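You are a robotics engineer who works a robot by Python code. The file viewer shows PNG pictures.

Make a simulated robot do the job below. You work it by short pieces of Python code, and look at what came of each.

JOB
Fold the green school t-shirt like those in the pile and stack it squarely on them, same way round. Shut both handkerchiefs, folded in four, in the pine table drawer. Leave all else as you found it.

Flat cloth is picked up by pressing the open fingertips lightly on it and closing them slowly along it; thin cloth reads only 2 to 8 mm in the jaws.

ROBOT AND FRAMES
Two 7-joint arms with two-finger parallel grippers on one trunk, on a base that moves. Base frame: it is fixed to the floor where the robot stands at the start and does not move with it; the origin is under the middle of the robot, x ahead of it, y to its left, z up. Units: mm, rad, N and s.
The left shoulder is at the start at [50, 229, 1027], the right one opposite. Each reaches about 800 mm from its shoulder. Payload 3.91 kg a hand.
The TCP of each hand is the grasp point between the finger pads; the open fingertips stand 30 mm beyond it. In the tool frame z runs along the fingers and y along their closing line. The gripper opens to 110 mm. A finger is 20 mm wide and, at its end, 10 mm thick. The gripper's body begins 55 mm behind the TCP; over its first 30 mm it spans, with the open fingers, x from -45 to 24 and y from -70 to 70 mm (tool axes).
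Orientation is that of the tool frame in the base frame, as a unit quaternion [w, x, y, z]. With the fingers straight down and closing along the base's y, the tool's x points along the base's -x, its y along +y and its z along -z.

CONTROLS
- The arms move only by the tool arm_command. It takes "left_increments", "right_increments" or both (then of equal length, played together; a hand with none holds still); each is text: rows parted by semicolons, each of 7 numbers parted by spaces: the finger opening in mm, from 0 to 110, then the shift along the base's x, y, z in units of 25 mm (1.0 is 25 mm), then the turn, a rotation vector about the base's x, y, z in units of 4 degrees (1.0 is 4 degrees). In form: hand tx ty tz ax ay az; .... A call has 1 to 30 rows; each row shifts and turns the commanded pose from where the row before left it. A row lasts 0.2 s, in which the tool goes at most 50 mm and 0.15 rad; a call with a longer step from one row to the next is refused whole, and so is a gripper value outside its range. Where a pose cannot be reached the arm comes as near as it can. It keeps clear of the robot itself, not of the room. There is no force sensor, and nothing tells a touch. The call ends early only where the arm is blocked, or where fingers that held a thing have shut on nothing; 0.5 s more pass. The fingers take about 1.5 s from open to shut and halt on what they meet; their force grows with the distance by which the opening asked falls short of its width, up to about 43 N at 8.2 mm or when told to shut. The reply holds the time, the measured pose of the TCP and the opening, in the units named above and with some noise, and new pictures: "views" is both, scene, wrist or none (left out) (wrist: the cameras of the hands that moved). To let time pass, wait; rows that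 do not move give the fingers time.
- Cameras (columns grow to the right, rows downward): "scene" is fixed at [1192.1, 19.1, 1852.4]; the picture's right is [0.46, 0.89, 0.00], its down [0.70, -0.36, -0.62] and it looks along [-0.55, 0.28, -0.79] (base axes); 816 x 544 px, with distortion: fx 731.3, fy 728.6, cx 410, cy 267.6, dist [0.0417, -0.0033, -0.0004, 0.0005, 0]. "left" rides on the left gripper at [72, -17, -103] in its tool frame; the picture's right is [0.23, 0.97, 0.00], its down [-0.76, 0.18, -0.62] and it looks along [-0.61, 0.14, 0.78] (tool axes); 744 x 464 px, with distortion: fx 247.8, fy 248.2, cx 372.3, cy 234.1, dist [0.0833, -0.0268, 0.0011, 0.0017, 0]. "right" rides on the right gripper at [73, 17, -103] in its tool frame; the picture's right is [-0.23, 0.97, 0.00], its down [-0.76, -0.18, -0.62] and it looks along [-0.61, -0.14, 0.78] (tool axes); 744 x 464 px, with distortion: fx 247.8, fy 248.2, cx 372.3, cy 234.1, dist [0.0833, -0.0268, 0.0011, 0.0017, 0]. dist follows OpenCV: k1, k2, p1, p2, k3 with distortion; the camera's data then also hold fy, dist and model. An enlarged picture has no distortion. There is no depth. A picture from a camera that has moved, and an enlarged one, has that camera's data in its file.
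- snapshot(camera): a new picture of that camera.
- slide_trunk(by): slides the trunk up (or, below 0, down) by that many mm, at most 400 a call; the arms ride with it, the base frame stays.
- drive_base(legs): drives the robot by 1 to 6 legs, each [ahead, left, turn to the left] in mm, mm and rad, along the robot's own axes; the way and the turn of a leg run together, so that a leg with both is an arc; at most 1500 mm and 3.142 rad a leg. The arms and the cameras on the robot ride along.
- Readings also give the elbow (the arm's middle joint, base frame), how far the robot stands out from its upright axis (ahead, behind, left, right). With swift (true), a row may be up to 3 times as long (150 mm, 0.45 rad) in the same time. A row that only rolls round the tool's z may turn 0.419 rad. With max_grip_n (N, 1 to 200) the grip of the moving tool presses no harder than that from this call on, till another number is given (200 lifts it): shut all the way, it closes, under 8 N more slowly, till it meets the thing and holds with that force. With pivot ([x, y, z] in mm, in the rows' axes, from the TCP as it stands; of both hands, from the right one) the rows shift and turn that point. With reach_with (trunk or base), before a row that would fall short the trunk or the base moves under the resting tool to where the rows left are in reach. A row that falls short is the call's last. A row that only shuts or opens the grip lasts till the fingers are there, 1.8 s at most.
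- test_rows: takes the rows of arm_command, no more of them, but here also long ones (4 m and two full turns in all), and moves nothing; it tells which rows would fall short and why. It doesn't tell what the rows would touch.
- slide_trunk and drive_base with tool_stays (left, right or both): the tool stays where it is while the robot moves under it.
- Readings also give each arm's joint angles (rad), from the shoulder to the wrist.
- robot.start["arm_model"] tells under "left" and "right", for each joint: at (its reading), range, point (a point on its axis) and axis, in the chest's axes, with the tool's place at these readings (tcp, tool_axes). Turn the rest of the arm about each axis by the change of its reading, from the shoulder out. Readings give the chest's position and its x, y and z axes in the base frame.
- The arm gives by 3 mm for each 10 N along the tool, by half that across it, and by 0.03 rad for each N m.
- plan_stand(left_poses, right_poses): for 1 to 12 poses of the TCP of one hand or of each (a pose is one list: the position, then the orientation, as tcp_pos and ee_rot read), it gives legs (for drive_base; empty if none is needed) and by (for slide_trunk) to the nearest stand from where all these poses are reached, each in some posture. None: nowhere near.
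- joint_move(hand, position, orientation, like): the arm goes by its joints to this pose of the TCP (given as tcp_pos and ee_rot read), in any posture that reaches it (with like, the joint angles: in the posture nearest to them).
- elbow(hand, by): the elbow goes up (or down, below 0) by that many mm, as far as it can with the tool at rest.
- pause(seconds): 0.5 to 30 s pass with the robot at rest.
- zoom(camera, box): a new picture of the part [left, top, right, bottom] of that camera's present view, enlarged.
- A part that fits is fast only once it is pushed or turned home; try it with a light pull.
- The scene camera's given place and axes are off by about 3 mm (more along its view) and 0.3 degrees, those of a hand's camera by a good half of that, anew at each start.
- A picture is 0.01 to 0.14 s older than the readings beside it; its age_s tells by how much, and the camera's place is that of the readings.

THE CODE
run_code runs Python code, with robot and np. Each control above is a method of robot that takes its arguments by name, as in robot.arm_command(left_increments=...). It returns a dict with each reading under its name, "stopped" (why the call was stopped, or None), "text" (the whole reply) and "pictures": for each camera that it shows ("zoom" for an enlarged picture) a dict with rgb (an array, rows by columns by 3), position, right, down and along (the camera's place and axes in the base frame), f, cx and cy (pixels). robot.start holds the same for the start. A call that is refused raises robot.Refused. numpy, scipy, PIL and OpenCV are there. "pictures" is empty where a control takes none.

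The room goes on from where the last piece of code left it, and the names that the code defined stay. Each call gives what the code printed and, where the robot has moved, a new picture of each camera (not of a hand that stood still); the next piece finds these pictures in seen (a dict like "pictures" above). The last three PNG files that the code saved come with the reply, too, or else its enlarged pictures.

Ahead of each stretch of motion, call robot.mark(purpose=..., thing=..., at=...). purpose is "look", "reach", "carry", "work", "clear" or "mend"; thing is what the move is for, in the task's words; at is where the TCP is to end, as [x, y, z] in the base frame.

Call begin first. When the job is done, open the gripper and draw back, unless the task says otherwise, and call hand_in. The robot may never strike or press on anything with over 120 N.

Request:
begin()

```text
The code runs in /workdir/runs/start0.
time: 0.0
left_tcp_pos: [299.7, 324.1, 985.9]
left_ee_rot: [-0.001, 0.003, 1.0, -0.001]
left_gripper_width: 110.0
left_joint angles: [1.574, 1.368, -0.991, 2.224, 1.955, -2.025, 0.939]
left_elbow: [129.2, 529.1, 1037.8]
right_tcp_pos: [349.3, 30.8, 939.6]
right_ee_rot: [-0.001, -0.001, 1.0, 0.004]
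right_gripper_width: 110.0
right_joint angles: [1.457, 0.098, -1.126, 1.806, 1.559, -2.011, 1.677]
right_elbow: [359.1, -241.1, 1000.0]
trunk travel left (down, up): [-247.0, 256.0]
robot x, y, heading: [-2.6, -2.0, -0.001]
stands out: [410.0, 300.0, 600.0, 300.0]
chest position: [0.1, 0.1, 1026.6]
chest axes: [[1.0, 0.0, 0.0], [0.0, 1.0, 0.0], [0.0, 0.0, 1.0]]
at 0 s; pictures: scene, right, left
```

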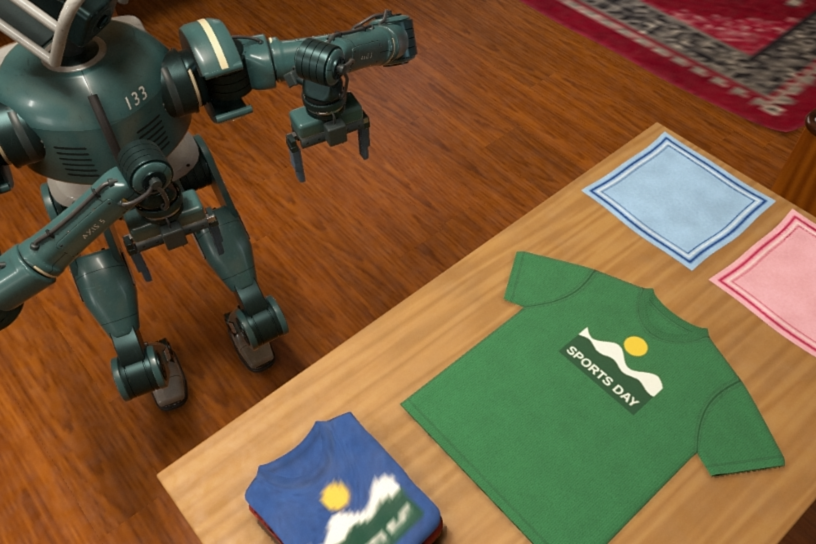

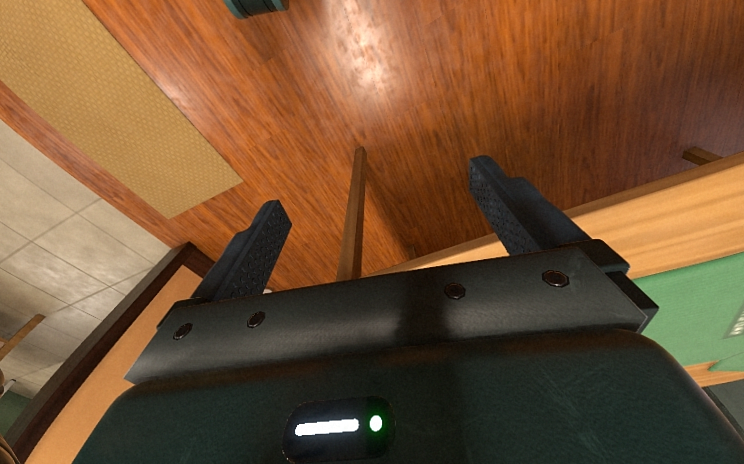

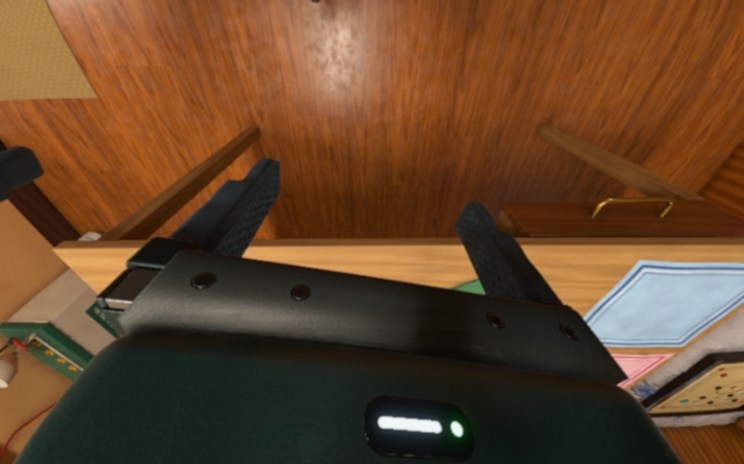

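```python
import json
print(robot.start.keys())
print(robot.start['text'])
print(robot.start['arm_model'])
for k,v in robot.start['pictures'].items():
    print(k,{a:(b if a!='rgb' else b.shape) for a,b in v.items()})
z=robot.zoom(camera='scene',box=[220,380,480,544])
z2=robot.zoom(camera='scene',box=[560,100,816,380])
z3=robot.zoom(camera='scene',box=[380,230,816,544])
print({a:(b if a!='rgb' else b.shape) for a,b in z['pictures']['zoom'].items()})
```

```text
dict_keys(['stopped', 'text', 'time', 'left_tcp_pos', 'left_ee_rot', 'left_gripper_width', 'left_joint angles', 'left_elbow', 'right_tcp_pos', 'right_ee_rot', 'right_gripper_width', 'right_joint angles', 'right_elbow', 'trunk travel left (down, up)', 'robot x, y, heading', 'stands out', 'chest position', 'chest axes', 'pictures', 'arm_model'])
time: 0.0
left_tcp_pos: [299.7, 324.1, 985.9]
left_ee_rot: [-0.001, 0.003, 1.0, -0.001]
left_gripper_width: 110.0
left_joint angles: [1.574, 1.368, -0.991, 2.224, 1.955, -2.025, 0.939]
left_elbow: [129.2, 529.1, 1037.8]
right_tcp_pos: [349.3, 30.8, 939.6]
right_ee_rot: [-0.001, -0.001, 1.0, 0.004]
right_gripper_width: 110.0
right_joint angles: [1.457, 0.098, -1.126, 1.806, 1.559, -2.011, 1.677]
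right_elbow: [359.1, -241.1, 1000.0]
trunk travel left (down, up): [-247.0, 256.0]
robot x, y, heading: [-2.6, -2.0, -0.001]
stands out: [410.0, 300.0, 600.0, 300.0]
chest position: [0.1, 0.1, 1026.6]
chest axes: [[1.0, 0.0, 0.0], [0.0, 1.0, 0.0], [0.0, 0.0, 1.0]]
{'left': {'at': [1.57499, 1.36799, -0.99117, 2.22355, 1.95529, -2.02371, 0.93881], 'range': [[-1.15192, 2.96706], [-0.40143, 2.56563], [-2.56563, 2.56563], [0.03491, 2.51327], [-2.86234, 2.86234], [-2.00713, 2.00713], [-3.00197, 3.00197]], 'point': [[50.0, 164.6, 0.0], [50.0, 229.0, 0.0], [68.7, 320.1, 0.1], [128.8, 529.3, 11.3], [192.5, 472.8, 60.0], [300.0, 324.1, 149.2], [299.9, 324.1, 94.2]], 'axis': [[0.0, -1.0, 0.0], [-0.0043, 0.0, 1.0], [-0.2014, -0.9795, -0.0009], [0.54, -0.1103, -0.8344], [-0.5269, 0.7288, -0.4373], [-0.811, -0.5851, 0.002], [0.0019, 0.0009, 1.0]], 'slides': [False, False, False, False, False, False, False], 'tcp': [299.6, 324.0, -40.8], 'tool_axes': [[-1.0, 0.0071, 0.0019], [0.0071, 1.0, -0.0009], [-0.0019, -0.0009, -1.0]]}, 'right': {'at': [1.45752, 0.09844, -1.12609, 1.80694, 1.55858, -2.01149, 1.67796], 'range': [[-1.15192, 2.96706], [-0.40143, 2.56563], [-2.56563, 2.56563], [0.03491, 2.51327], [-2.86234, 2.86234], [-2.00713, 2.00713], [-3.00197, 3.00197]], 'point': [[50.0, -164.6, 0.0], [50.0, -229.0, 0.0], [142.0, -238.1, -10.5], [359.3, -241.5, -26.5], [369.7, -153.1, 14.7], [349.6, 29.7, 102.9], [349.5, 30.1, 47.9]], 'axis': [[0.0, -1.0, 0.0], [-0.1131, 0.0, -0.9936], [0.9888, -0.0982, -0.1125], [0.0601, -0.4282, 0.9017], [-0.0984, 0.8964, 0.4322], [0.994, 0.1095, -0.0008], [-0.0015, 0.0061, -1.0]], 'slides': [False, False, False, False, False, False, False], 'tcp': [349.3, 30.9, -87.1], 'tool_axes': [[-1.0, -0.0026, 0.0015], [-0.0026, 1.0, 0.0061], [-0.0015, 0.0061, -1.0]]}}
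scene {'position': array([1192.1,   19.1, 1852.4]), 'right': array([0.461 , 0.8874, 0.    ]), 'down': array([ 0.6997, -0.3635, -0.6151]), 'along': array([-0.5458,  0.2835, -0.7885]), 'f': 731.3, 'cx': 410.0, 'cy': 267.6, 'fy': 728.6, 'dist': array([ 0.0417, -0.0033, -0.0004,  0.0005,  0.    ]), 'model': 'radial', 'age_s': 0.045, 'rgb': (544, 816, 3)}
right {'position': array([ 276.5,   46.6, 1042.8]), 'right': array([0.2249, 0.9744, 0.0058]), 'down': array([ 0.7624, -0.1796,  0.6217]), 'along': array([ 0.6068, -0.1353, -0.7832]), 'f': 247.8, 'cx': 372.3, 'cy': 234.1, 'fy': 248.2, 'dist': array([ 0.0833, -0.0268,  0.0011,  0.0017,  0.    ]), 'model': 'radial', 'age_s': 0.035, 'rgb': (464, 744, 3)}
left {'position': array([ 228. ,  307.6, 1088.7]), 'right': array([-2.201e-01,  9.754e-01, -8.000e-04]), 'down': array([0.7634, 0.1727, 0.6224]), 'along': array([ 0.6072,  0.1364, -0.7827]), 'f': 247.8, 'cx': 372.3, 'cy': 234.1, 'fy': 248.2, 'dist': array([ 0.0833, -0.0268,  0.0011,  0.0017,  0.    ]), 'model': 'radial', 'age_s': 0.015, 'rgb': (464, 744, 3)}
{'position': array([1192.1,   19.1, 1852.4]), 'right': array([0.461 , 0.8874, 0.    ]), 'down': array([ 0.6997, -0.3635, -0.6151]), 'along': array([-0.5458,  0.2835, -0.7885]), 'f': 2301.9, 'cx': 596.0, 'cy': -329.6, 'age_s': 0.045, 'rgb': (542, 816, 3)}
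at 0 s; pictures: 002_zoom.png, 003_zoom.png, 004_zoom.png
```

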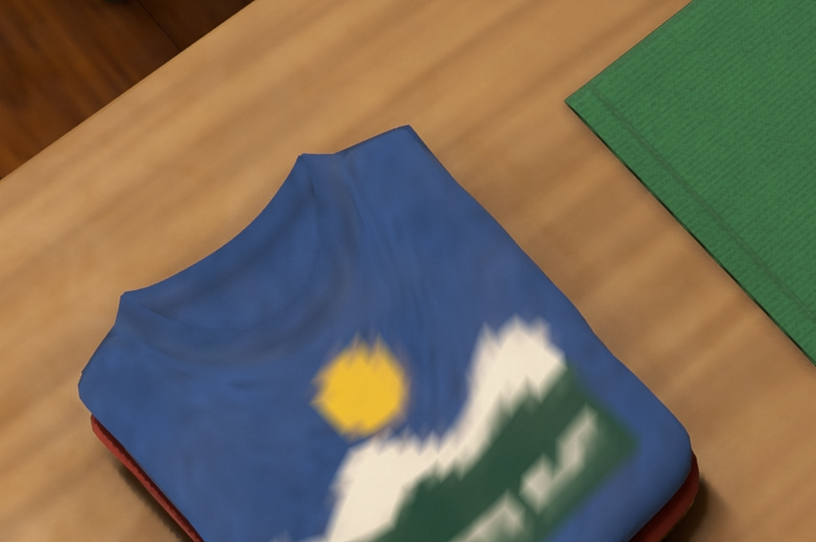

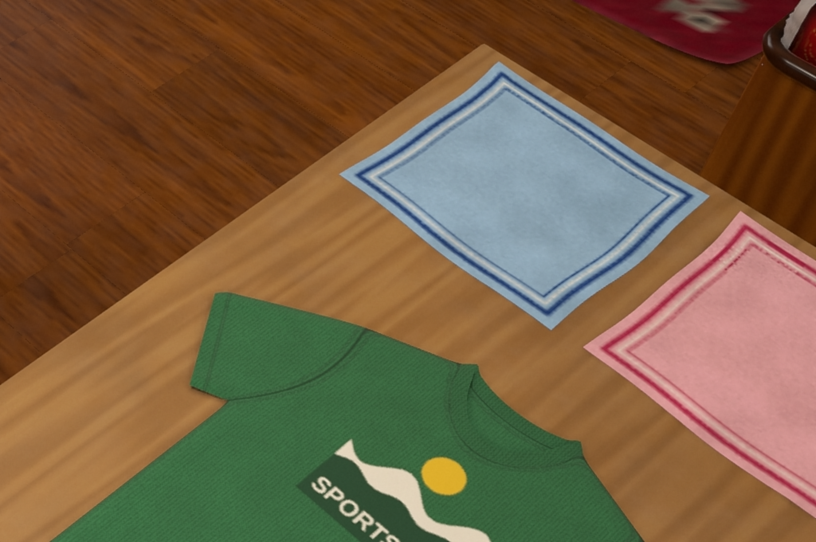

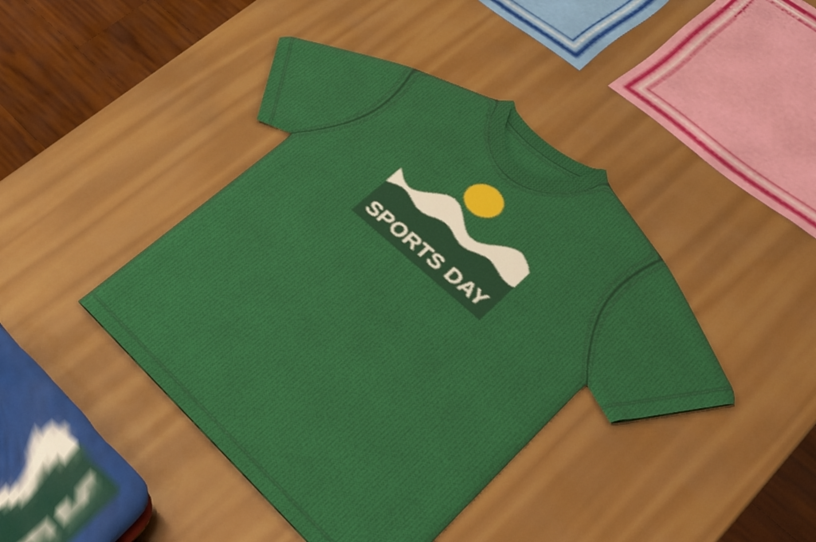

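```python
import cv2
from PIL import Image
from scipy.spatial.transform import Rotation as Rot
def ray(p,u,v):
    f=p['f'];fy=p.get('fy',f)
    if 'dist' in p and p['dist'] is not None:
        K=np.array([[f,0,p['cx']],[0,fy,p['cy']],[0,0,1.]])
        x,y=cv2.undistortPointsIter(np.array([[[u,v]]],float),K,np.array(p['dist'],float),None,None,(cv2.TERM_CRITERIA_COUNT|cv2.TERM_CRITERIA_EPS,100,1e-9))[0,0]
    else:
        x=(u-p['cx'])/f;y=(v-p['cy'])/fy
    d=np.array(p['right'])*x+np.array(p['down'])*y+np.array(p['along'])
    return np.array(p['position'],float),d/np.linalg.norm(d)
def onz(p,u,v,z):
    o,d=ray(p,u,v); return o+d*(z-o[2])/d[2]
def tri(*obs):
    A=np.zeros((3,3));b=np.zeros(3);rs=[]
    for p,u,v in obs:
        o,d=ray(p,u,v);M=np.eye(3)-np.outer(d,d);A+=M;b+=M@o;rs.append((o,M))
    X=np.linalg.solve(A,b)
    return X,[float(np.linalg.norm(M@(X-o))) for o,M in rs]
def proj(p,P):
    P=np.asarray(P,float);D=P-np.array(p['position'])
    zc=D@np.array(p['along']);x=D@np.array(p['right'])/zc;y=D@np.array(p['down'])/zc
    if 'dist' in p and p['dist'] is not None:
        k1,k2,p1,p2,k3=p['dist'];r2=x*x+y*y;c=1+k1*r2+k2*r2**2+k3*r2**3
        x,y=x*c+2*p1*x*y+p2*(r2+2*x*x),y*c+p1*(r2+2*y*y)+2*p2*x*y
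    return np.stack([p['f']*x+p['cx'],p.get('fy',p['f'])*y+p['cy']],-1)
np.set_printoptions(precision=1,suppress=True)
S0=robot.start['pictures']['scene'];L0=robot.start['pictures']['left'];R0=robot.start['pictures']['right']
zl1=robot.zoom(camera='left',box=[480,170,744,400])['pictures']['zoom']
zl2=robot.zoom(camera='left',box=[0,200,200,400])['pictures']['zoom']
zr1=robot.zoom(camera='right',box=[520,130,744,400])['pictures']['zoom']
Zp=z['pictures']['zoom'];Zh=z2['pictures']['zoom'];Zs=z3['pictures']['zoom']
print(tri((S0,158,474),(L0,55,246)))
print(tri((S0,583,190),(L0,640,261)))
```

```text
(array([ 614.9, -124.7,  767.3]), [7.1460502509161214, 7.14605025091623])
(array([429.8, 810.9, 773.1]), [1.0510025192722072, 1.05100251927245])
at 0 s; pictures: 005_zoom.png, 006_zoom.png, 007_zoom.png
```

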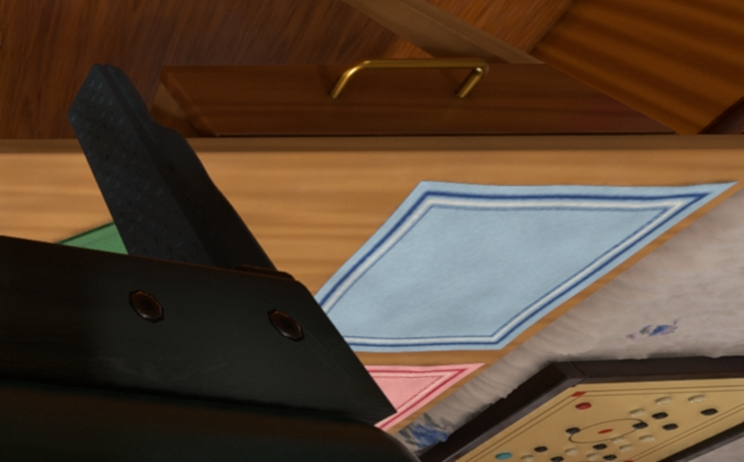

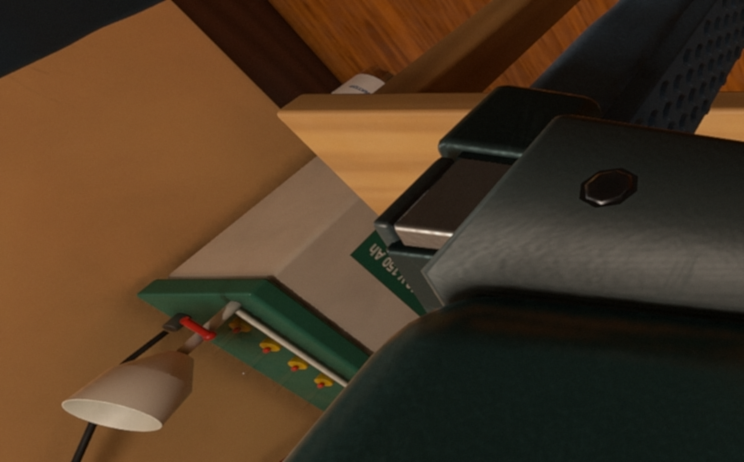

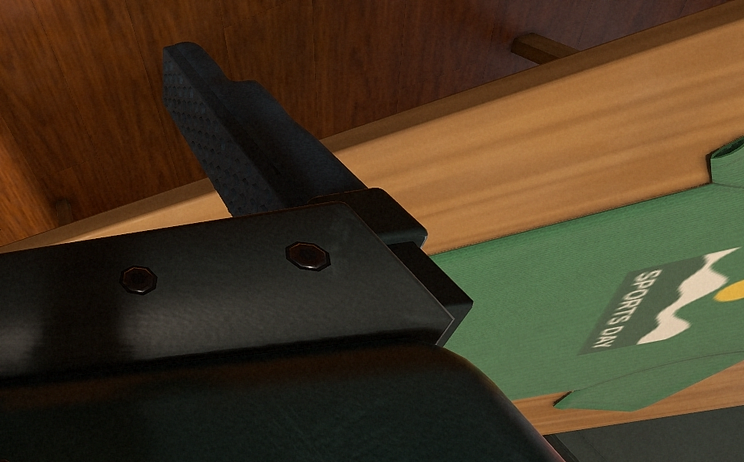

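```python
print(tri((Zh,340,175),(zl1,423,182)))
print(tri((Zh,499,62),(zl1,737,182)))
print(tri((Zh,709,196),(zl1,502,349)))
print(tri((Zh,742,211),(zl1,485,364)))
print(tri((Zs,352,209),(zr1,627,259)))
print(tri((Zs,480,319),(zr1,580,355)))
print(tri((Zs,401,168),(zr1,740,250)))
print(tri((Zs,258,121),(zr1,709,153)))
print(tri((Zs,611,422),(zr1,557,405)))
print(tri((S0,158,474),(zl2,279,111)))
from PIL import ImageDraw
def topdown(p,z,x0,x1,y0,y1,s=1.0,grid=100,name=None,pts=None):
    # picture: up = +x, left = +y
    W=int((y1-y0)*s);H=int((x1-x0)*s)
    yy,xx=np.meshgrid(y1-(np.arange(W)+.5)/s,x1-(np.arange(H)+.5)/s)
    P=np.stack([xx,yy,np.full_like(xx,z)],-1)
    uv=proj(p,P).astype(np.float32)
    dep=(P-np.array(p['position']))@np.array(p['along'])
    D=P-np.array(p['position']); rr=np.hypot(D@np.array(p['right']),D@np.array(p['down']))/np.maximum(dep,1e-6)
    uv[(dep<=1)|(rr>1.9)]=-100
    im=cv2.remap(np.ascontiguousarray(p['rgb']),uv[...,0],uv[...,1],cv2.INTER_CUBIC)
    I=Image.fromarray(im);d=ImageDraw.Draw(I,'RGBA')
    if grid:
        for x in np.arange(np.ceil(x0/grid)*grid,x1,grid):
            d.line([(0,(x1-x)*s),(W,(x1-x)*s)],fill=(255,255,255,70));d.text((2,(x1-x)*s),str(int(x)),fill=(255,255,0,255))
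        for y in np.arange(np.ceil(y0/grid)*grid,y1,grid):
            d.line([((y1-y)*s,0),((y1-y)*s,H)],fill=(255,255,255,70));d.text(((y1-y)*s+2,2),str(int(y)),fill=(255,255,0,255))
    if pts is not None:
        for q in pts:
            a,b=(y1-q[1])*s,(x1-q[0])*s;d.ellipse([a-3,b-3,a+3,b+3],outline=(255,0,0,255))
    if name:I.save(name)
    return im
topdown(S0,771,300,1350,-250,1250,0.8,name='top.png')
```

```text
(array([428.6, 808.9, 773. ]), [0.4206512173471393, 0.42065121734714717])
(array([ 369.3, 1069. ,  774.1]), [1.4394053950122416, 1.4394053950123846])
(array([ 633.5, 1126.7,  775.3]), [1.8947032162830009, 1.8947032162832])
(array([ 666. , 1139.3,  776.1]), [2.8309842015899744, 2.8309842015901276])
(array([719.6, 554.7, 766.2]), [1.724212592500197, 1.7242125924999272])
(array([879.1, 586.6, 777.7]), [1.4922701996265328, 1.4922701996267325])
(array([707.8, 620.2, 779.3]), [1.9108139951888543, 1.9108139951887497])
(array([585.7, 527.4, 770.9]), [2.9364762284769435, 2.9364762284769825])
(array([1012.4,  627. ,  777.8]), [1.8237426636946468, 1.8237426636947145])
(array([ 616.8, -124.3,  771.1]), [7.253360393225725, 7.253360393225735])
at 0 s; pictures: top.png
```

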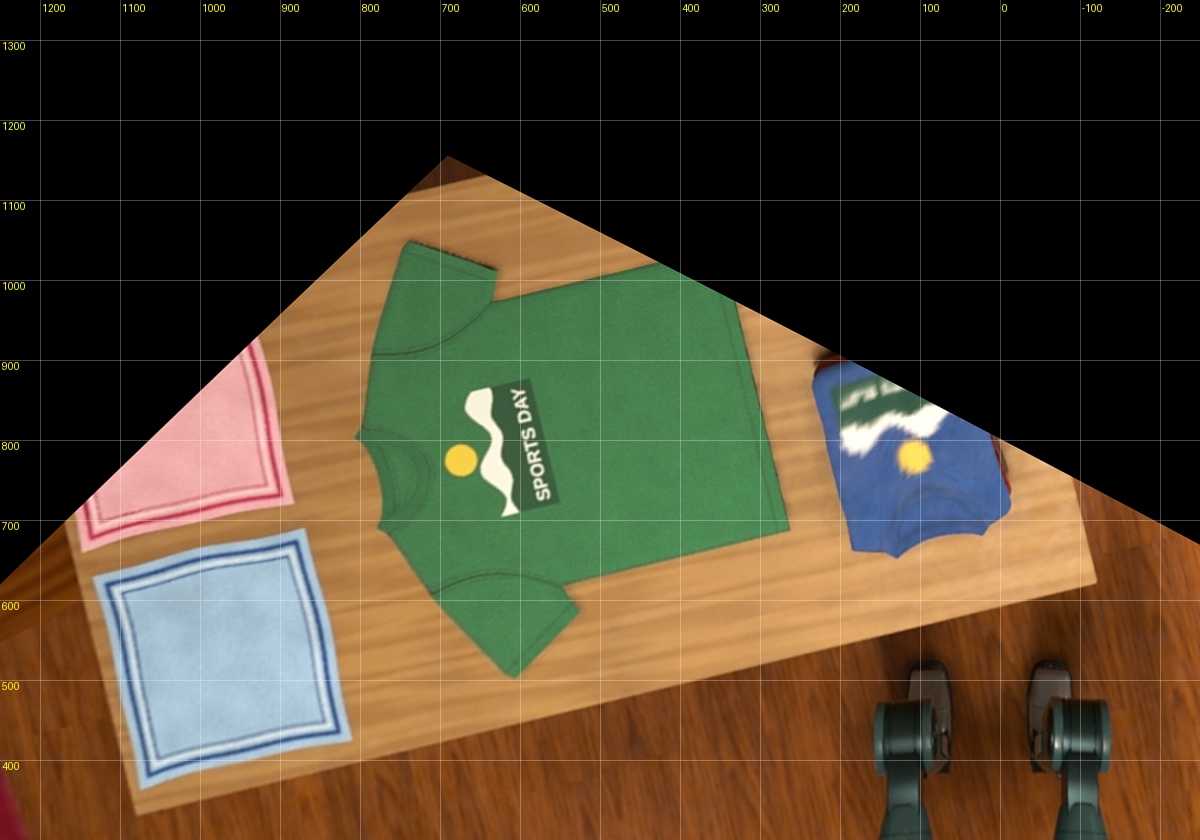

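```python
ZT=773.
c1=onz(S0,158,474,ZT);c2=onz(Zh,485,44,ZT);print(c1,c2)
d=(c2-c1)[:2];LV=d/np.linalg.norm(d);AU=np.array([LV[1],-LV[0]]);TH=np.arctan2(AU[1],AU[0]);O=c1[:2].copy()
print('len',np.linalg.norm(d),'th',np.degrees(TH))
def T2B(u,v,z): return np.array([*(O+u*AU+v*LV),z])
def B2T(P): 
    P=np.asarray(P,float);return np.array([(P[:2]-O)@AU,(P[:2]-O)@LV,P[2]])
def tmap(p,z,u0,u1,v0,v1,s=1.0,grid=50,name=None,pts=None,ret=False):
    W=int((v1-v0)*s);H=int((u1-u0)*s)
    vv,uu=np.meshgrid(v1-(np.arange(W)+.5)/s,u1-(np.arange(H)+.5)/s)
    P=np.stack([O[0]+uu*AU[0]+vv*LV[0],O[1]+uu*AU[1]+vv*LV[1],np.full_like(uu,z)],-1)
    uv=proj(p,P).astype(np.float32)
    D=P-np.array(p['position']);dep=D@np.array(p['along']); rr=np.hypot(D@np.array(p['right']),D@np.array(p['down']))/np.maximum(dep,1e-6)
    uv[(dep<=1)|(rr>1.9)]=-100
    im=cv2.remap(np.ascontiguousarray(p['rgb']),uv[...,0],uv[...,1],cv2.INTER_CUBIC)
    I=Image.fromarray(im);d=ImageDraw.Draw(I,'RGBA')
    if grid:
        for x in np.arange(np.ceil(u0/grid)*grid,u1,grid):
            d.line([(0,(u1-x)*s),(W,(u1-x)*s)],fill=(255,255,255,60));d.text((2,(u1-x)*s),str(int(x)),fill=(255,255,0,255))
        for y in np.arange(np.ceil(v0/grid)*grid,v1,grid):
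            d.line([((v1-y)*s,0),((v1-y)*s,H)],fill=(255,255,255,60));d.text(((v1-y)*s+2,2),str(int(y)),fill=(255,255,0,255))
    if pts is not None:
        for q in pts:
            a,b=(v1-q[1])*s,(u1-q[0])*s;d.ellipse([a-3,b-3,a+3,b+3],outline=(255,0,0,255))
    if name:I.save(name)
    return I
tmap(S0,ZT,-50,720,-30,1270,0.9,name='top.png')
print('toes',onz(S0,172,409,10),onz(S0,262,371,10))
for nm,(a,b) in dict(hem=(79,301),armN=(289,133),slN1=(258,121),slN2=(281,38),shN=(415,69),nkN=(500,101),colN=(512,101),colF=(606,171),shF=(661,259),slF2=(735,404),slF1=(611,422),armF=(586,387),prN=(352,209),prF=(480,319)).items():
    print(nm,B2T(onz(Zs,a,b,ZT+2)))
zb=robot.zoom(camera='scene',box=[0,0,420,420])
zp=robot.zoom(camera='scene',box=[360,470,470,544])
```

```text
[ 623.2 -118.2  773. ] [ 335.4 1077.4  773. ]
len 1229.8426436162808 th 13.53374011772722
toes [  55.  -131.2   10. ] [ 56.3 130.2  10. ]
hem [153.7 354.4 775. ]
armN [149.9 644.3 775. ]
slN1 [118.1 630.9 775. ]
slN2 [ 56.  730.1 775. ]
shN [180.8 808.  775. ]
nkN [267.8 842.7 775. ]
colN [276.1 852.3 775. ]
colF [393.5 853.  775. ]
shF [488.2 807.8 775. ]
slF2 [616.  730.9 775. ]
slF1 [553.1 633.1 775. ]
armF [519.  643.8 775. ]
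prN [254.7 624.7 775. ]
prF [413.7 625.2 775. ]
at 0 s; pictures: top.png
```

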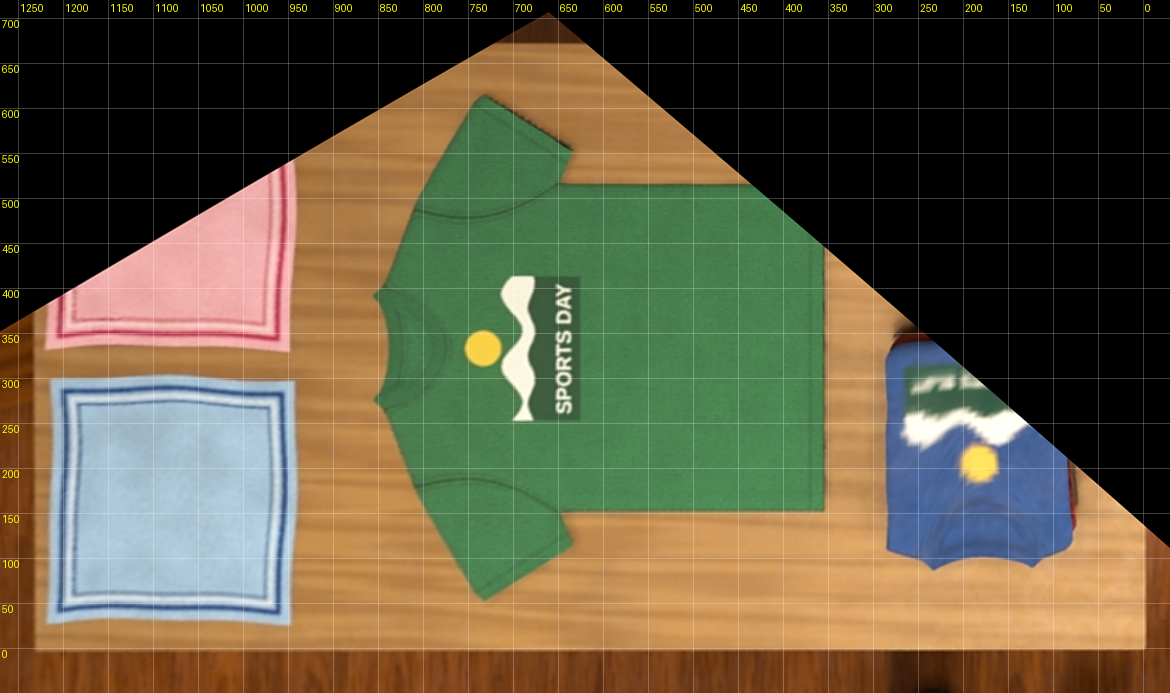

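```python
def save(p,name): Image.fromarray(p['rgb']).save(name)
Zb=zb['pictures']['zoom'];Zp2=zp['pictures']['zoom']
save(Zb,'a.png');save(Zp2,'b.png')
Zp3=robot.zoom(camera='scene',box=[225,470,335,544])['pictures']['zoom'];save(Zp3,'c.png')
```

```text
at 0 s; pictures: a.png, b.png, c.png
```

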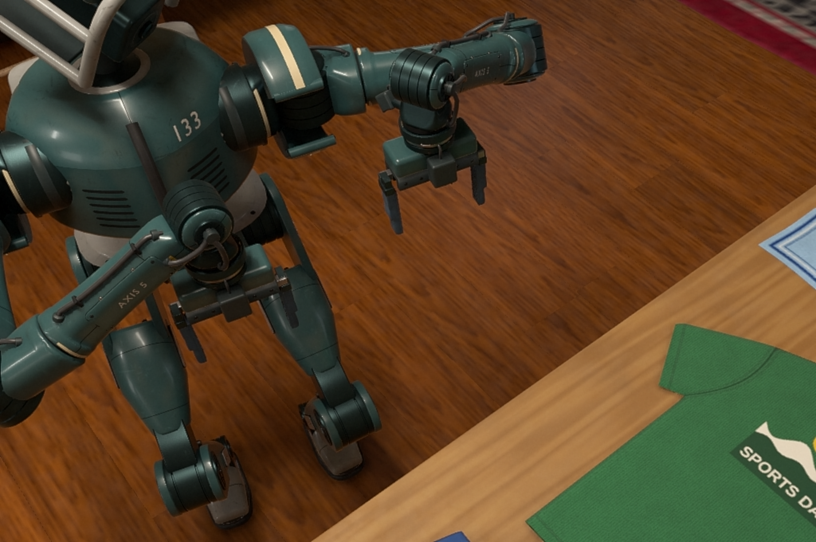

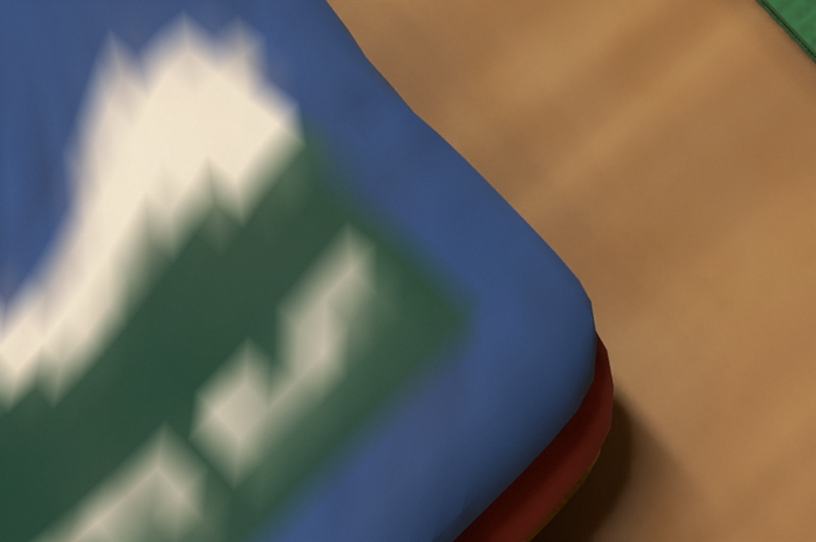

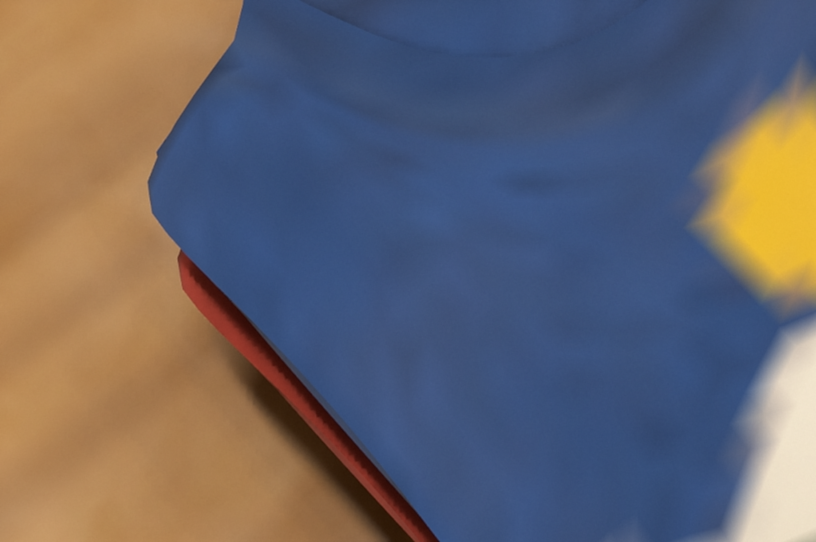

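```python
from scipy.optimize import least_squares
from scipy.interpolate import CubicSpline, PchipInterpolator
from scipy.spatial.transform import Slerp
AM=robot.start['arm_model']
def fk(h,q):
    m=AM[h];R=np.eye(3);t=np.zeros(3);pts=[]
    for i in range(7):
        p=np.array(m['point'][i]);ax=np.array(m['axis'][i]);ax=ax/np.linalg.norm(ax)
        pts.append(R@p+t)
        Ri=Rot.from_rotvec(ax*(q[i]-m['at'][i])).as_matrix()
        t=R@(p-Ri@p)+t;R=R@Ri
    return R@np.array(m['tcp'])+t,R@np.array(m['tool_axes']).T,pts
def ik(h,p,Rm,q0=None,w=0.02):
    m=AM[h];rg=np.array(m['range']);q0=np.array(m['at'] if q0 is None else q0);q0=np.clip(q0,rg[:,0]+.03,rg[:,1]-.03)
    def f(q):
        a,b,_=fk(h,q);return np.r_[(a-p)/100,3*Rot.from_matrix(b@Rm.T).as_rotvec(),w*(q-q0)]
    s=least_squares(f,q0,bounds=(rg[:,0]+.02,rg[:,1]-.02));r=f(s.x)
    return s.x,np.linalg.norm(r[:3])*100,np.linalg.norm(r[3:6])/3
RD=Rot.from_matrix(np.diag([-1.,1,-1]))
def rz(d): return Rot.from_euler('z',d,degrees=True)
np.set_printoptions(precision=2,suppress=True)
for dz in (100,180,250):
  for h,y,yaw in (('left',220,-90),('right',-220,90),('left',220,90),('right',-220,-90)):
    q=None;out=[]
    for x,z in ((467,803),(500,1210),(600,900),(380,810)):
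        q,e,er=ik(h,np.array([x,y,z-1027-dz]),(rz(yaw)*RD).as_matrix(),q);out.append((round(e),round(er,2),round(q[6],2)))
    print(dz,h,yaw,out)
```

```text
100 left -90 [(0, np.float64(0.0), np.float64(-0.68)), (0, np.float64(0.0), np.float64(-0.87)), (0, np.float64(0.0), np.float64(-1.04)), (0, np.float64(0.0), np.float64(-0.43))]
100 right 90 [(0, np.float64(0.0), np.float64(-0.68)), (0, np.float64(0.0), np.float64(-0.87)), (0, np.float64(0.0), np.float64(-1.04)), (0, np.float64(0.0), np.float64(-0.43))]
100 left 90 [(0, np.float64(0.0), np.float64(2.42)), (0, np.float64(0.0), np.float64(2.27)), (0, np.float64(0.0), np.float64(2.11)), (0, np.float64(0.0), np.float64(2.71))]
100 right -90 [(0, np.float64(0.0), np.float64(2.4)), (0, np.float64(0.0), np.float64(2.27)), (0, np.float64(0.0), np.float64(2.11)), (0, np.float64(0.0), np.float64(2.71))]
180 left -90 [(0, np.float64(0.0), np.float64(-0.71)), (0, np.float64(0.0), np.float64(-0.76)), (0, np.float64(0.0), np.float64(-1.07)), (0, np.float64(0.0), np.float64(-0.49))]
180 right 90 [(0, np.float64(0.0), np.float64(-0.71)), (0, np.float64(0.0), np.float64(-0.76)), (0, np.float64(0.0), np.float64(-1.07)), (0, np.float64(0.0), np.float64(-0.49))]
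180 left 90 [(0, np.float64(0.0), np.float64(2.37)), (0, np.float64(0.0), np.float64(2.38)), (0, np.float64(0.0), np.float64(2.07)), (0, np.float64(0.0), np.float64(2.65))]
180 right -90 [(0, np.float64(0.0), np.float64(2.34)), (0, np.float64(0.0), np.float64(2.38)), (0, np.float64(0.0), np.float64(2.07)), (0, np.float64(0.0), np.float64(2.65))]
250 left -90 [(0, np.float64(0.0), np.float64(-0.76)), (0, np.float64(0.0), np.float64(-0.73)), (0, np.float64(0.0), np.float64(-1.15)), (0, np.float64(0.0), np.float64(-0.53))]
250 right 90 [(0, np.float64(0.0), np.float64(-0.76)), (0, np.float64(0.0), np.float64(-0.74)), (0, np.float64(0.0), np.float64(-1.15)), (0, np.float64(0.0), np.float64(-0.52))]
250 left 90 [(0, np.float64(0.0), np.float64(2.3)), (0, np.float64(0.0), np.float64(2.41)), (0, np.float64(0.0), np.float64(1.98)), (0, np.float64(0.0), np.float64(2.55))]
250 right -90 [(0, np.float64(0.0), np.float64(2.28)), (0, np.float64(0.0), np.float64(2.41)), (0, np.float64(0.0), np.float64(1.98)), (0, np.float64(0.0), np.float64(2.55))]
at 0 s; pictures: none, as the robot has not moved
```

```python
ST={'r':robot.start}
def upd(r):
    ST['r']=r;return r
def show(r=None):
    r=r or ST['r']
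    print('t',r['time'],'stopped',r['stopped'],'base',r['robot x, y, heading'],'T',B2T([*r['robot x, y, heading'][:2],0])[:2],'chest z',r['chest position'][2])
    for h in('left','right'):
        print(h,B2T(r[h+'_tcp_pos']),'w',r[h+'_gripper_width'],'q',np.array(r[h+'_joint angles']),'elb',B2T(r[h+'_elbow']))
def leg_to(u,v,th=None):
    th=TH if th is None else th
    x,y,h=ST['r']['robot x, y, heading'];D=T2B(u,v,0)[:2]-[x,y]
    c,s=np.cos(h),np.sin(h);D=np.array([c*D[0]+s*D[1],-s*D[0]+c*D[1]]);t=th-h
    V=np.eye(2) if abs(t)<1e-4 else np.array([[np.sin(t),-(1-np.cos(t))],[1-np.cos(t),np.sin(t)]])/t
    a=np.linalg.solve(V,D);return [float(a[0]),float(a[1]),float(t)]
leg=leg_to(-230,592);print(leg)
robot.mark(purpose='reach',thing='green school t-shirt',at=T2B(237,812,803).tolist())
r=upd(robot.drive_base(legs=[leg]));show()
r=upd(robot.slide_trunk(by=130));show();print(r['text'])
```

```text
[310.16978471260694, 372.62698836177174, 0.23720832516358498]
t 3.5 stopped None base [268.4, 384.7, 0.226] T [-227.29  572.02] chest z 1026.7
left [ 75.29 897.55 985.6 ] w 110.0 q [ 1.57  1.37 -0.99  2.22  1.96 -2.02  0.94] elb [ -94.41 1103.99 1038.  ]
right [123.08 604.22 939.5 ] w 110.0 q [ 1.46  0.1  -1.13  1.81  1.56 -2.01  1.68] elb [ 131.02  331.69 1000.  ]
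t 5.8 stopped None base [268.2, 384.3, 0.226] T [-227.58  571.67] chest z 1156.5
left [  75.01  896.79 1114.9 ] w 110.0 q [ 1.59  1.37 -1.01  2.22  1.96 -2.02  0.94] elb [ -95.61 1103.25 1169.  ]
right [ 122.79  603.46 1069.2 ] w 110.0 q [ 1.46  0.1  -1.13  1.81  1.56 -2.01  1.68] elb [ 130.81  330.82 1129.9 ]
time: 5.8
left_tcp_pos: [486.3, 771.2, 1114.9]
left_ee_rot: [-0.001, -0.111, 0.994, -0.001]
left_gripper_width: 110.0
left_joint angles: [1.593, 1.372, -1.014, 2.224, 1.955, -2.018, 0.935]
left_elbow: [272.1, 932.0, 1169.0]
right_tcp_pos: [601.4, 497.2, 1069.2]
right_ee_rot: [-0.001, -0.116, 0.993, 0.003]
right_gripper_width: 110.0
right_joint angles: [1.456, 0.098, -1.126, 1.806, 1.557, -2.011, 1.677]
right_elbow: [673.0, 234.0, 1129.9]
trunk travel left (down, up): [-377.0, 126.0]
robot x, y, heading: [268.2, 384.3, 0.226]
stands out: [410.0, 300.0, 600.0, 300.0]
chest position: [268.2, 387.6, 1156.5]
chest axes: [[0.9738, 0.2275, -0.0001], [-0.2275, 0.9738, -0.0001], [0.0001, 0.0001, 1.0]]
at 6 s; pictures: scene, right, left
```

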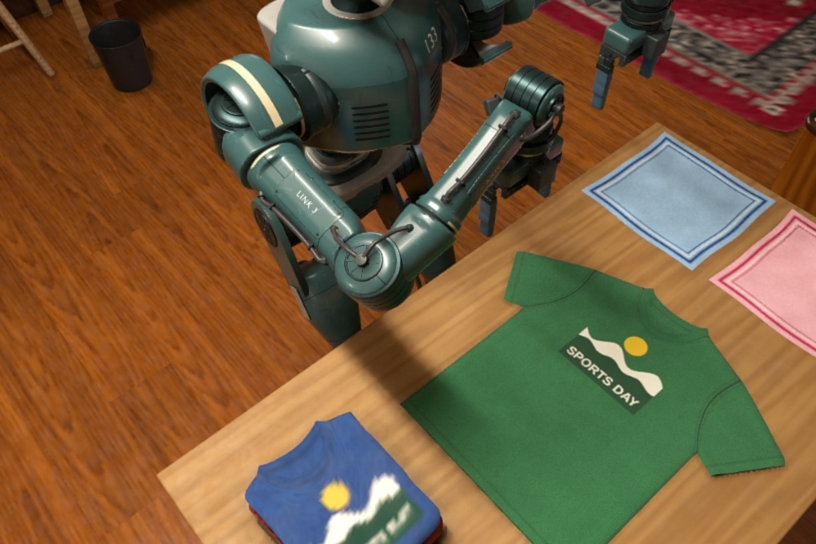

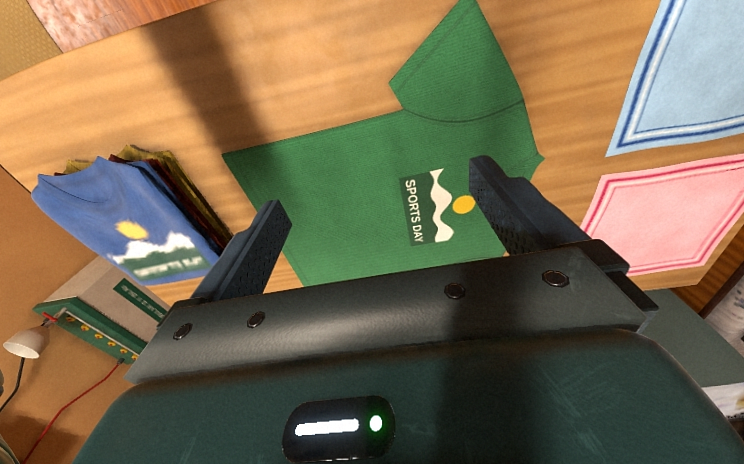

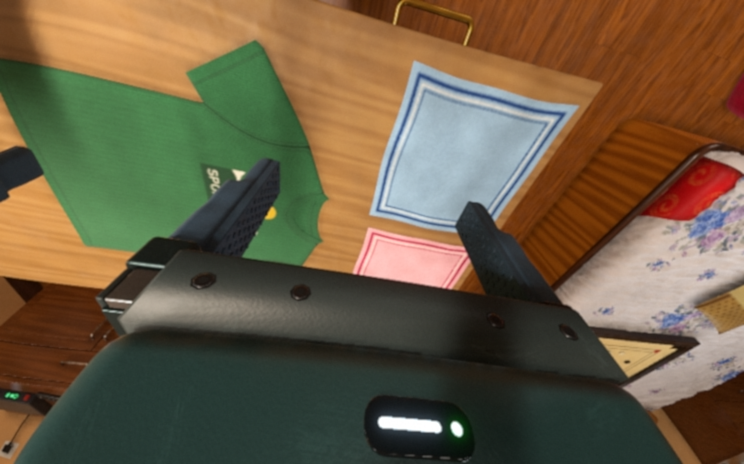

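```python
S1,L1,R1=seen['scene'],seen['left'],seen['right']
def zoom(cam,box,name=None):
    p=robot.zoom(camera=cam,box=[int(b) for b in box])['pictures']['zoom']
    if name: save(p,name)
    return p
A=zoom('right',[20,130,260,300],'a.png')
B=zoom('right',[340,0,660,260],'b.png')
C=zoom('left',[170,0,620,290],'c.png')
```

```text
at 6 s; pictures: a.png, b.png, c.png
```

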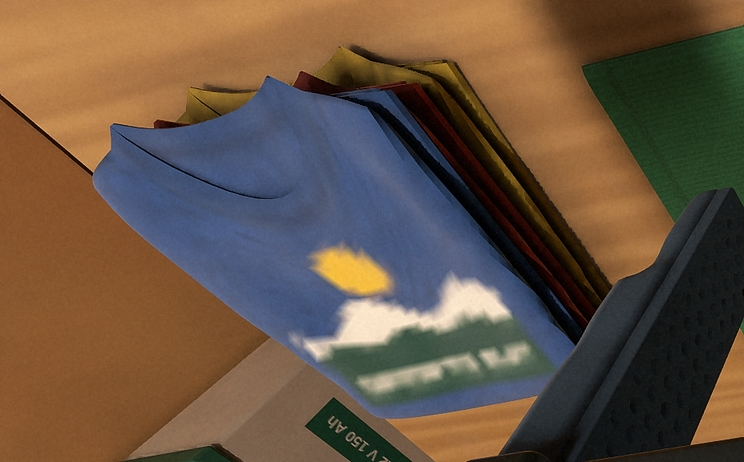

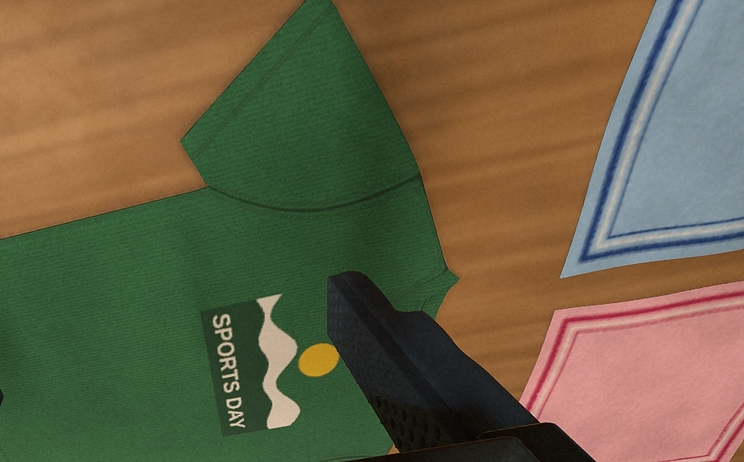

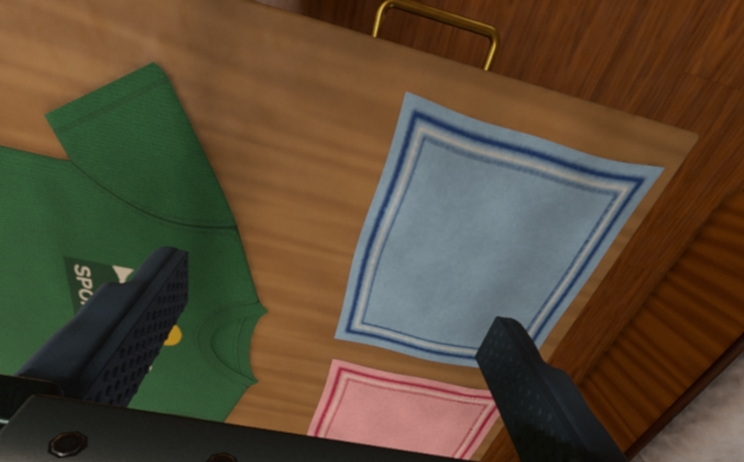

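```python
def tt(nm,*o):
    X,e=tri(*o);print(nm,B2T(X),np.round(e,1));return B2T(X)
tt('pile colL',(Zp,302,154),(A,268,76))
tt('pile colR',(Zp,123,293),(A,112,124))
tt('pile sun',(Zp,361,390),(A,351,271))
tt('pile shL',(Zp,410,125),(A,368,108))
tt('hem',(Zs,79,301),(A,582,66))
tt('slN1',(Zs,258,121),(B,181,142),(C,46,115))
tt('armN',(Zs,289,133),(B,207,186),(C,69,160))
tt('colN',(Zs,512,101),(B,459,278),(C,268,311))
tt('prN',(Zs,352,209),(B,200,311),(C,64,256))
tt('sun',(Zs,484,201),(B,319,360))
tt('hk1',(Zh,340,175),(C,406,92))
tt('hk2',(Zh,552,330),(B,561,278),(C,335,338))
tt('hk3',(Zh,499,62),(C,663,168))
tt('pk',(Zh,584,347),(B,555,310),(C,333,360))
tt('corner',(Zh,485,44),(C,698,134))
tt('h1',(zl1,358,64),(C,388,2))
tt('h2',(zl1,484,66),(C,494,33))
tmap(R1,ZT,-50,720,-30,1270,0.9,name='a.png');tmap(L1,ZT,-50,720,-30,1270,0.9,name='b.png')
```

```text
pile colL [103.22 222.4  817.7 ] [5. 5.]
pile colR [105.54 116.38 817.78] [4.8 4.8]
pile sun [218.67 170.84 823.99] [4.9 4.9]
pile shL [129.11 269.09 826.74] [5.7 5.7]
hem [147.66 353.64 770.37] [4.7 4.7]
slN1 [112.65 630.06 774.22] [5.2 3.9 3.5]
armN [146.68 643.75 775.25] [3.3 3.7 2.8]
colN [274.01 851.8  775.18] [2.2 3.6 2.7]
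prN [251.63 621.39 776.9 ] [4.2 4.  3.3]
sun [333.43 732.67 770.55] [1.3 1.3]
hk1 [ 25.46 947.56 770.35] [1.6 1.6]
hk2 [296.35 941.51 774.11] [2.4 4.1 3.1]
hk3 [  29.67 1215.34  773.91] [0.5 0.5]
pk [329.47 945.62 775.74] [2.1 4.5 3.3]
corner [  -2.78 1232.84  768.44] [1.7 1.7]
h1 [-36.6  918.96 686.64] [0.7 0.7]
h2 [ -36.3  1027.5   691.75] [1. 1.]
at 6 s; pictures: a.png, b.png
```

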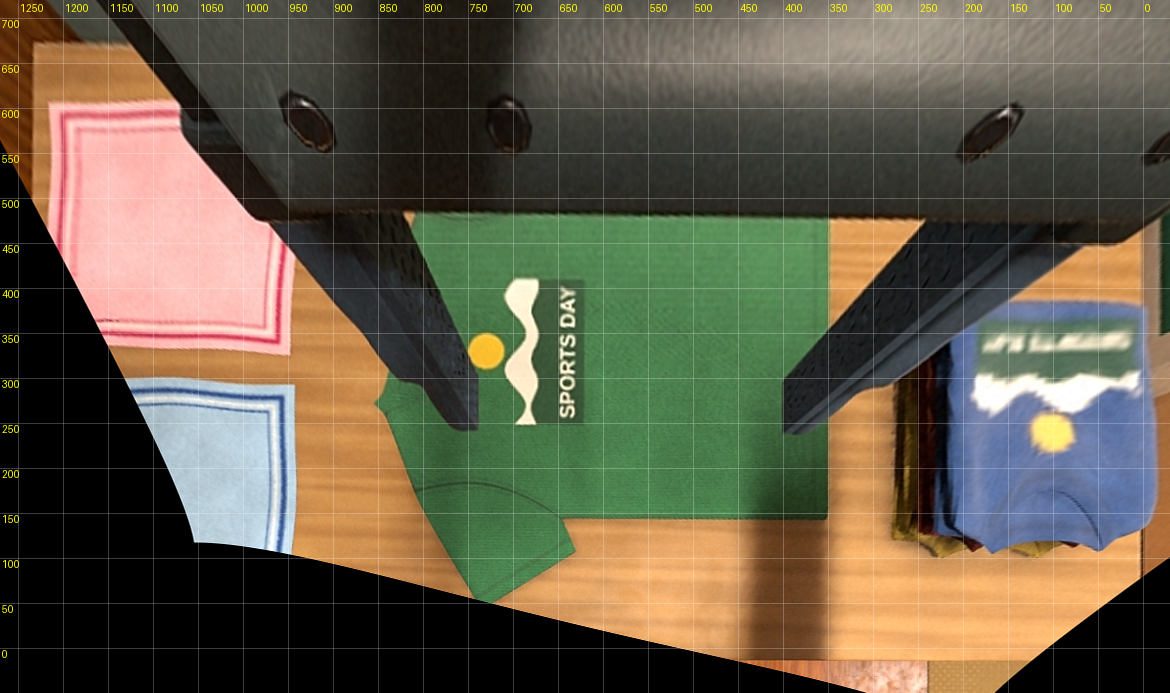

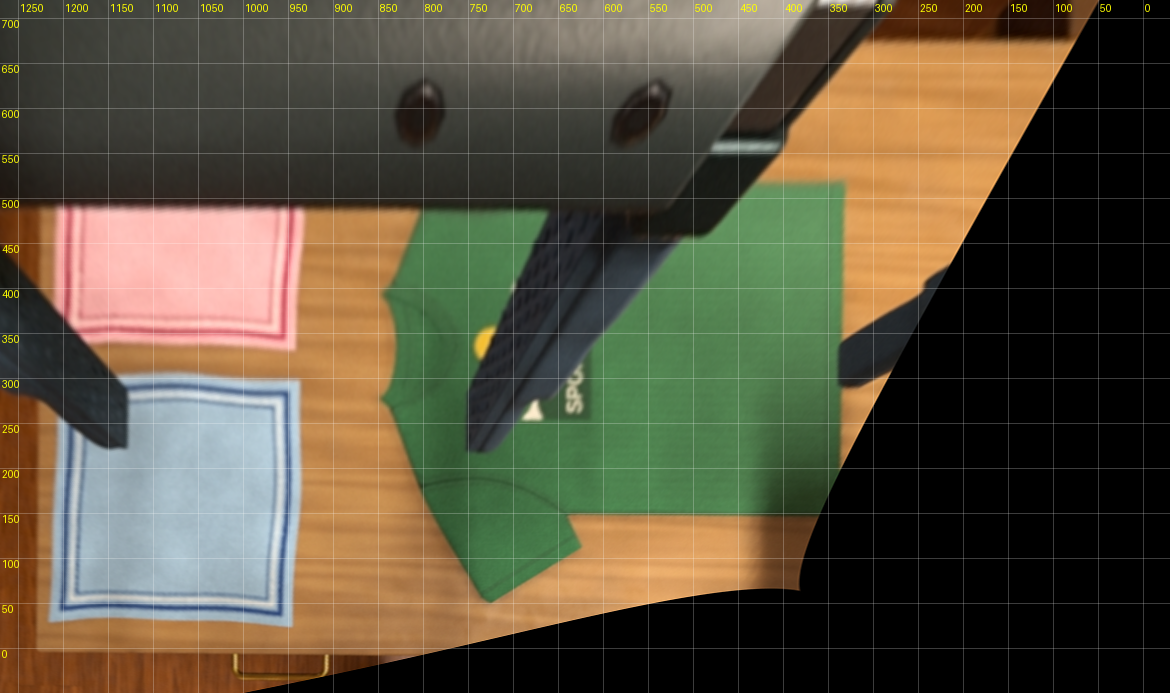

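```python
RTB=Rot.from_euler('z',TH)
def ori(yaw,tilt=(0,0,0)): return Rot.from_rotvec(np.radians(tilt))*rz(yaw)*RD
def q2R(q): return Rot.from_quat([q[1],q[2],q[3],q[0]])
def R2q(R): x=R.as_quat();return [x[3],x[0],x[1],x[2]]
CMD={};GR={'left':110.,'right':110.}
def meas(h): r=ST['r'];return B2T(r[h+'_tcp_pos']),RTB.inv()*q2R(r[h+'_ee_rot'])
def sync(hs=('left','right')):
    for h in hs: CMD[h]=meas(h)
sync()
def build(h,keys,ns,smooth=True):
    # keys: (pos,rot,grip) in table frame; None keeps. ns rows per segment
    P=[np.array(CMD[h][0],float)];Rs=[CMD[h][1]];G=[GR[h]]
    for k in keys:
        k=tuple(k)+(None,)*(3-len(k))
        P.append(P[-1] if k[0] is None else np.array(k[0],float));Rs.append(Rs[-1] if k[1] is None else k[1]);G.append(G[-1] if k[2] is None else k[2])
    t=np.r_[0,np.cumsum(ns)];ts=np.arange(1,t[-1]+1)
    P=np.array(P);RV=np.array([(R*Rs[0].inv()).as_rotvec() for R in Rs])
    def itp(Y):
        if not smooth: return np.stack([np.interp(ts,t,Y[:,i]) for i in range(Y.shape[1])],1)
        tp=np.r_[-1,t,t[-1]+1];Yp=np.vstack([Y[:1],Y,Y[-1:]]);return PchipInterpolator(tp,Yp)(ts)
    p=itp(P);rv=itp(RV);g=np.interp(ts,t,G)
    return p,[Rot.from_rotvec(x)*Rs[0] for x in rv],g
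def rows_of(h,p,Rs,g):
    pp,Rp=CMD[h];rows=[]
    for a,R,w in zip(p,Rs,g):
        d=RTB.apply(a-pp);rv=RTB.apply((R*Rp.inv()).as_rotvec())
        assert np.linalg.norm(d)<=50 and np.linalg.norm(rv)<=0.15,(h,len(rows),np.linalg.norm(d),np.linalg.norm(rv))
        rows.append('%.1f %.4f %.4f %.4f %.4f %.4f %.4f'%(w,*(d/25),*(np.degrees(rv)/4)));pp,Rp=a,R
    return rows
def go(ns,left=None,right=None,test=False,smooth=True,views='none',quiet=False,**kw):
    pl={h:build(h,k,ns,smooth) for h,k in(('left',left),('right',right)) if k is not None}
    rw={h:rows_of(h,*pl[h]) for h in pl};n=int(sum(ns))
    if test:
        for h in rw:
            if n>30: print('only first 30 rows')
        r=robot.test_rows(**{h+'_increments':';'.join(rw[h][:30]) for h in rw});print(r['text']);return r
    for i in range(0,n,30):
        r=upd(robot.arm_command(views=views,**{h+'_increments':';'.join(rw[h][i:i+30]) for h in rw},**kw))
        j=min(n,i+30)-1
        for h in pl: CMD[h]=(pl[h][0][j],pl[h][1][j]);GR[h]=pl[h][2][j]
        if r['stopped']:
            print('STOPPED',r['stopped'],r['text']);sync(list(pl));break
    if not quiet:
        for h in pl:
            m,R=meas(h);print(h,m,'err',m-CMD[h][0],'rot',np.degrees((R*CMD[h][1].inv()).as_rotvec()),'w',r[h+'_gripper_width'],'t',r['time'])
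    return r
OL=ori(-90);OR=ori(90)
Lk=[((237,811,835),OL,54)];Rk=[((237,372,835),OR,54)]
go([17],Lk,Rk,test=True)
```

```text
every row is in reach
at 6 s; pictures: scene
```

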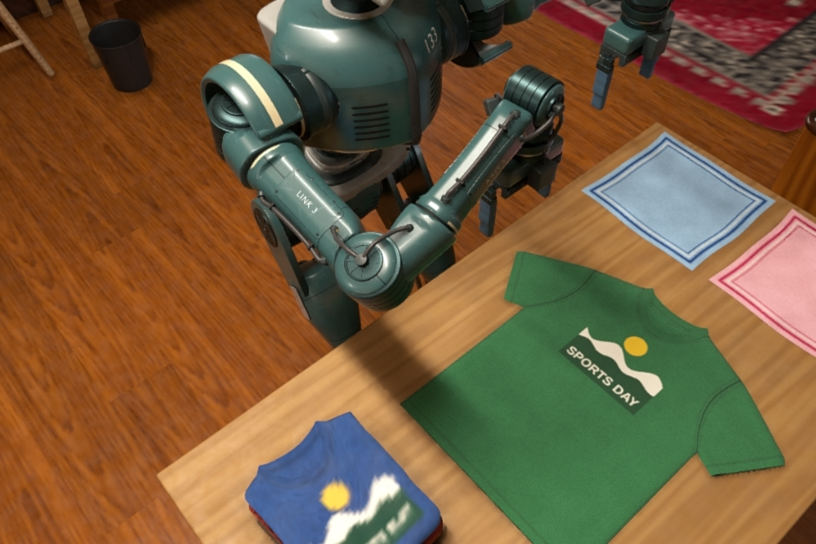

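```python
robot.mark(purpose='reach',thing='green school t-shirt',at=T2B(237,811,803).tolist())
go([17],Lk,Rk);show()
```

```text
left [236.67 810.77 835.9 ] err [-0.33 -0.23  0.9 ] rot [0.09 0.07 0.27] w 54.3 t 9.8
right [236.44 372.25 835.2 ] err [-0.56  0.25  0.2 ] rot [-0.14  0.18 -0.14] w 54.0 t 9.8
t 9.8 stopped None base [268.2, 384.3, 0.226] T [-227.58  571.67] chest z 1156.9
left [236.67 810.77 835.9 ] w 54.3 q [ 1.15  0.85 -1.41  1.7   1.27 -1.45 -0.71] elb [  27.68 1021.94 1070.1 ]
right [236.44 372.25 835.2 ] w 54.0 q [ 1.27  0.76 -1.59  1.68  1.33 -1.38 -0.62] elb [  49.14  145.79 1087.  ]
at 10 s; pictures: scene, right, left
```

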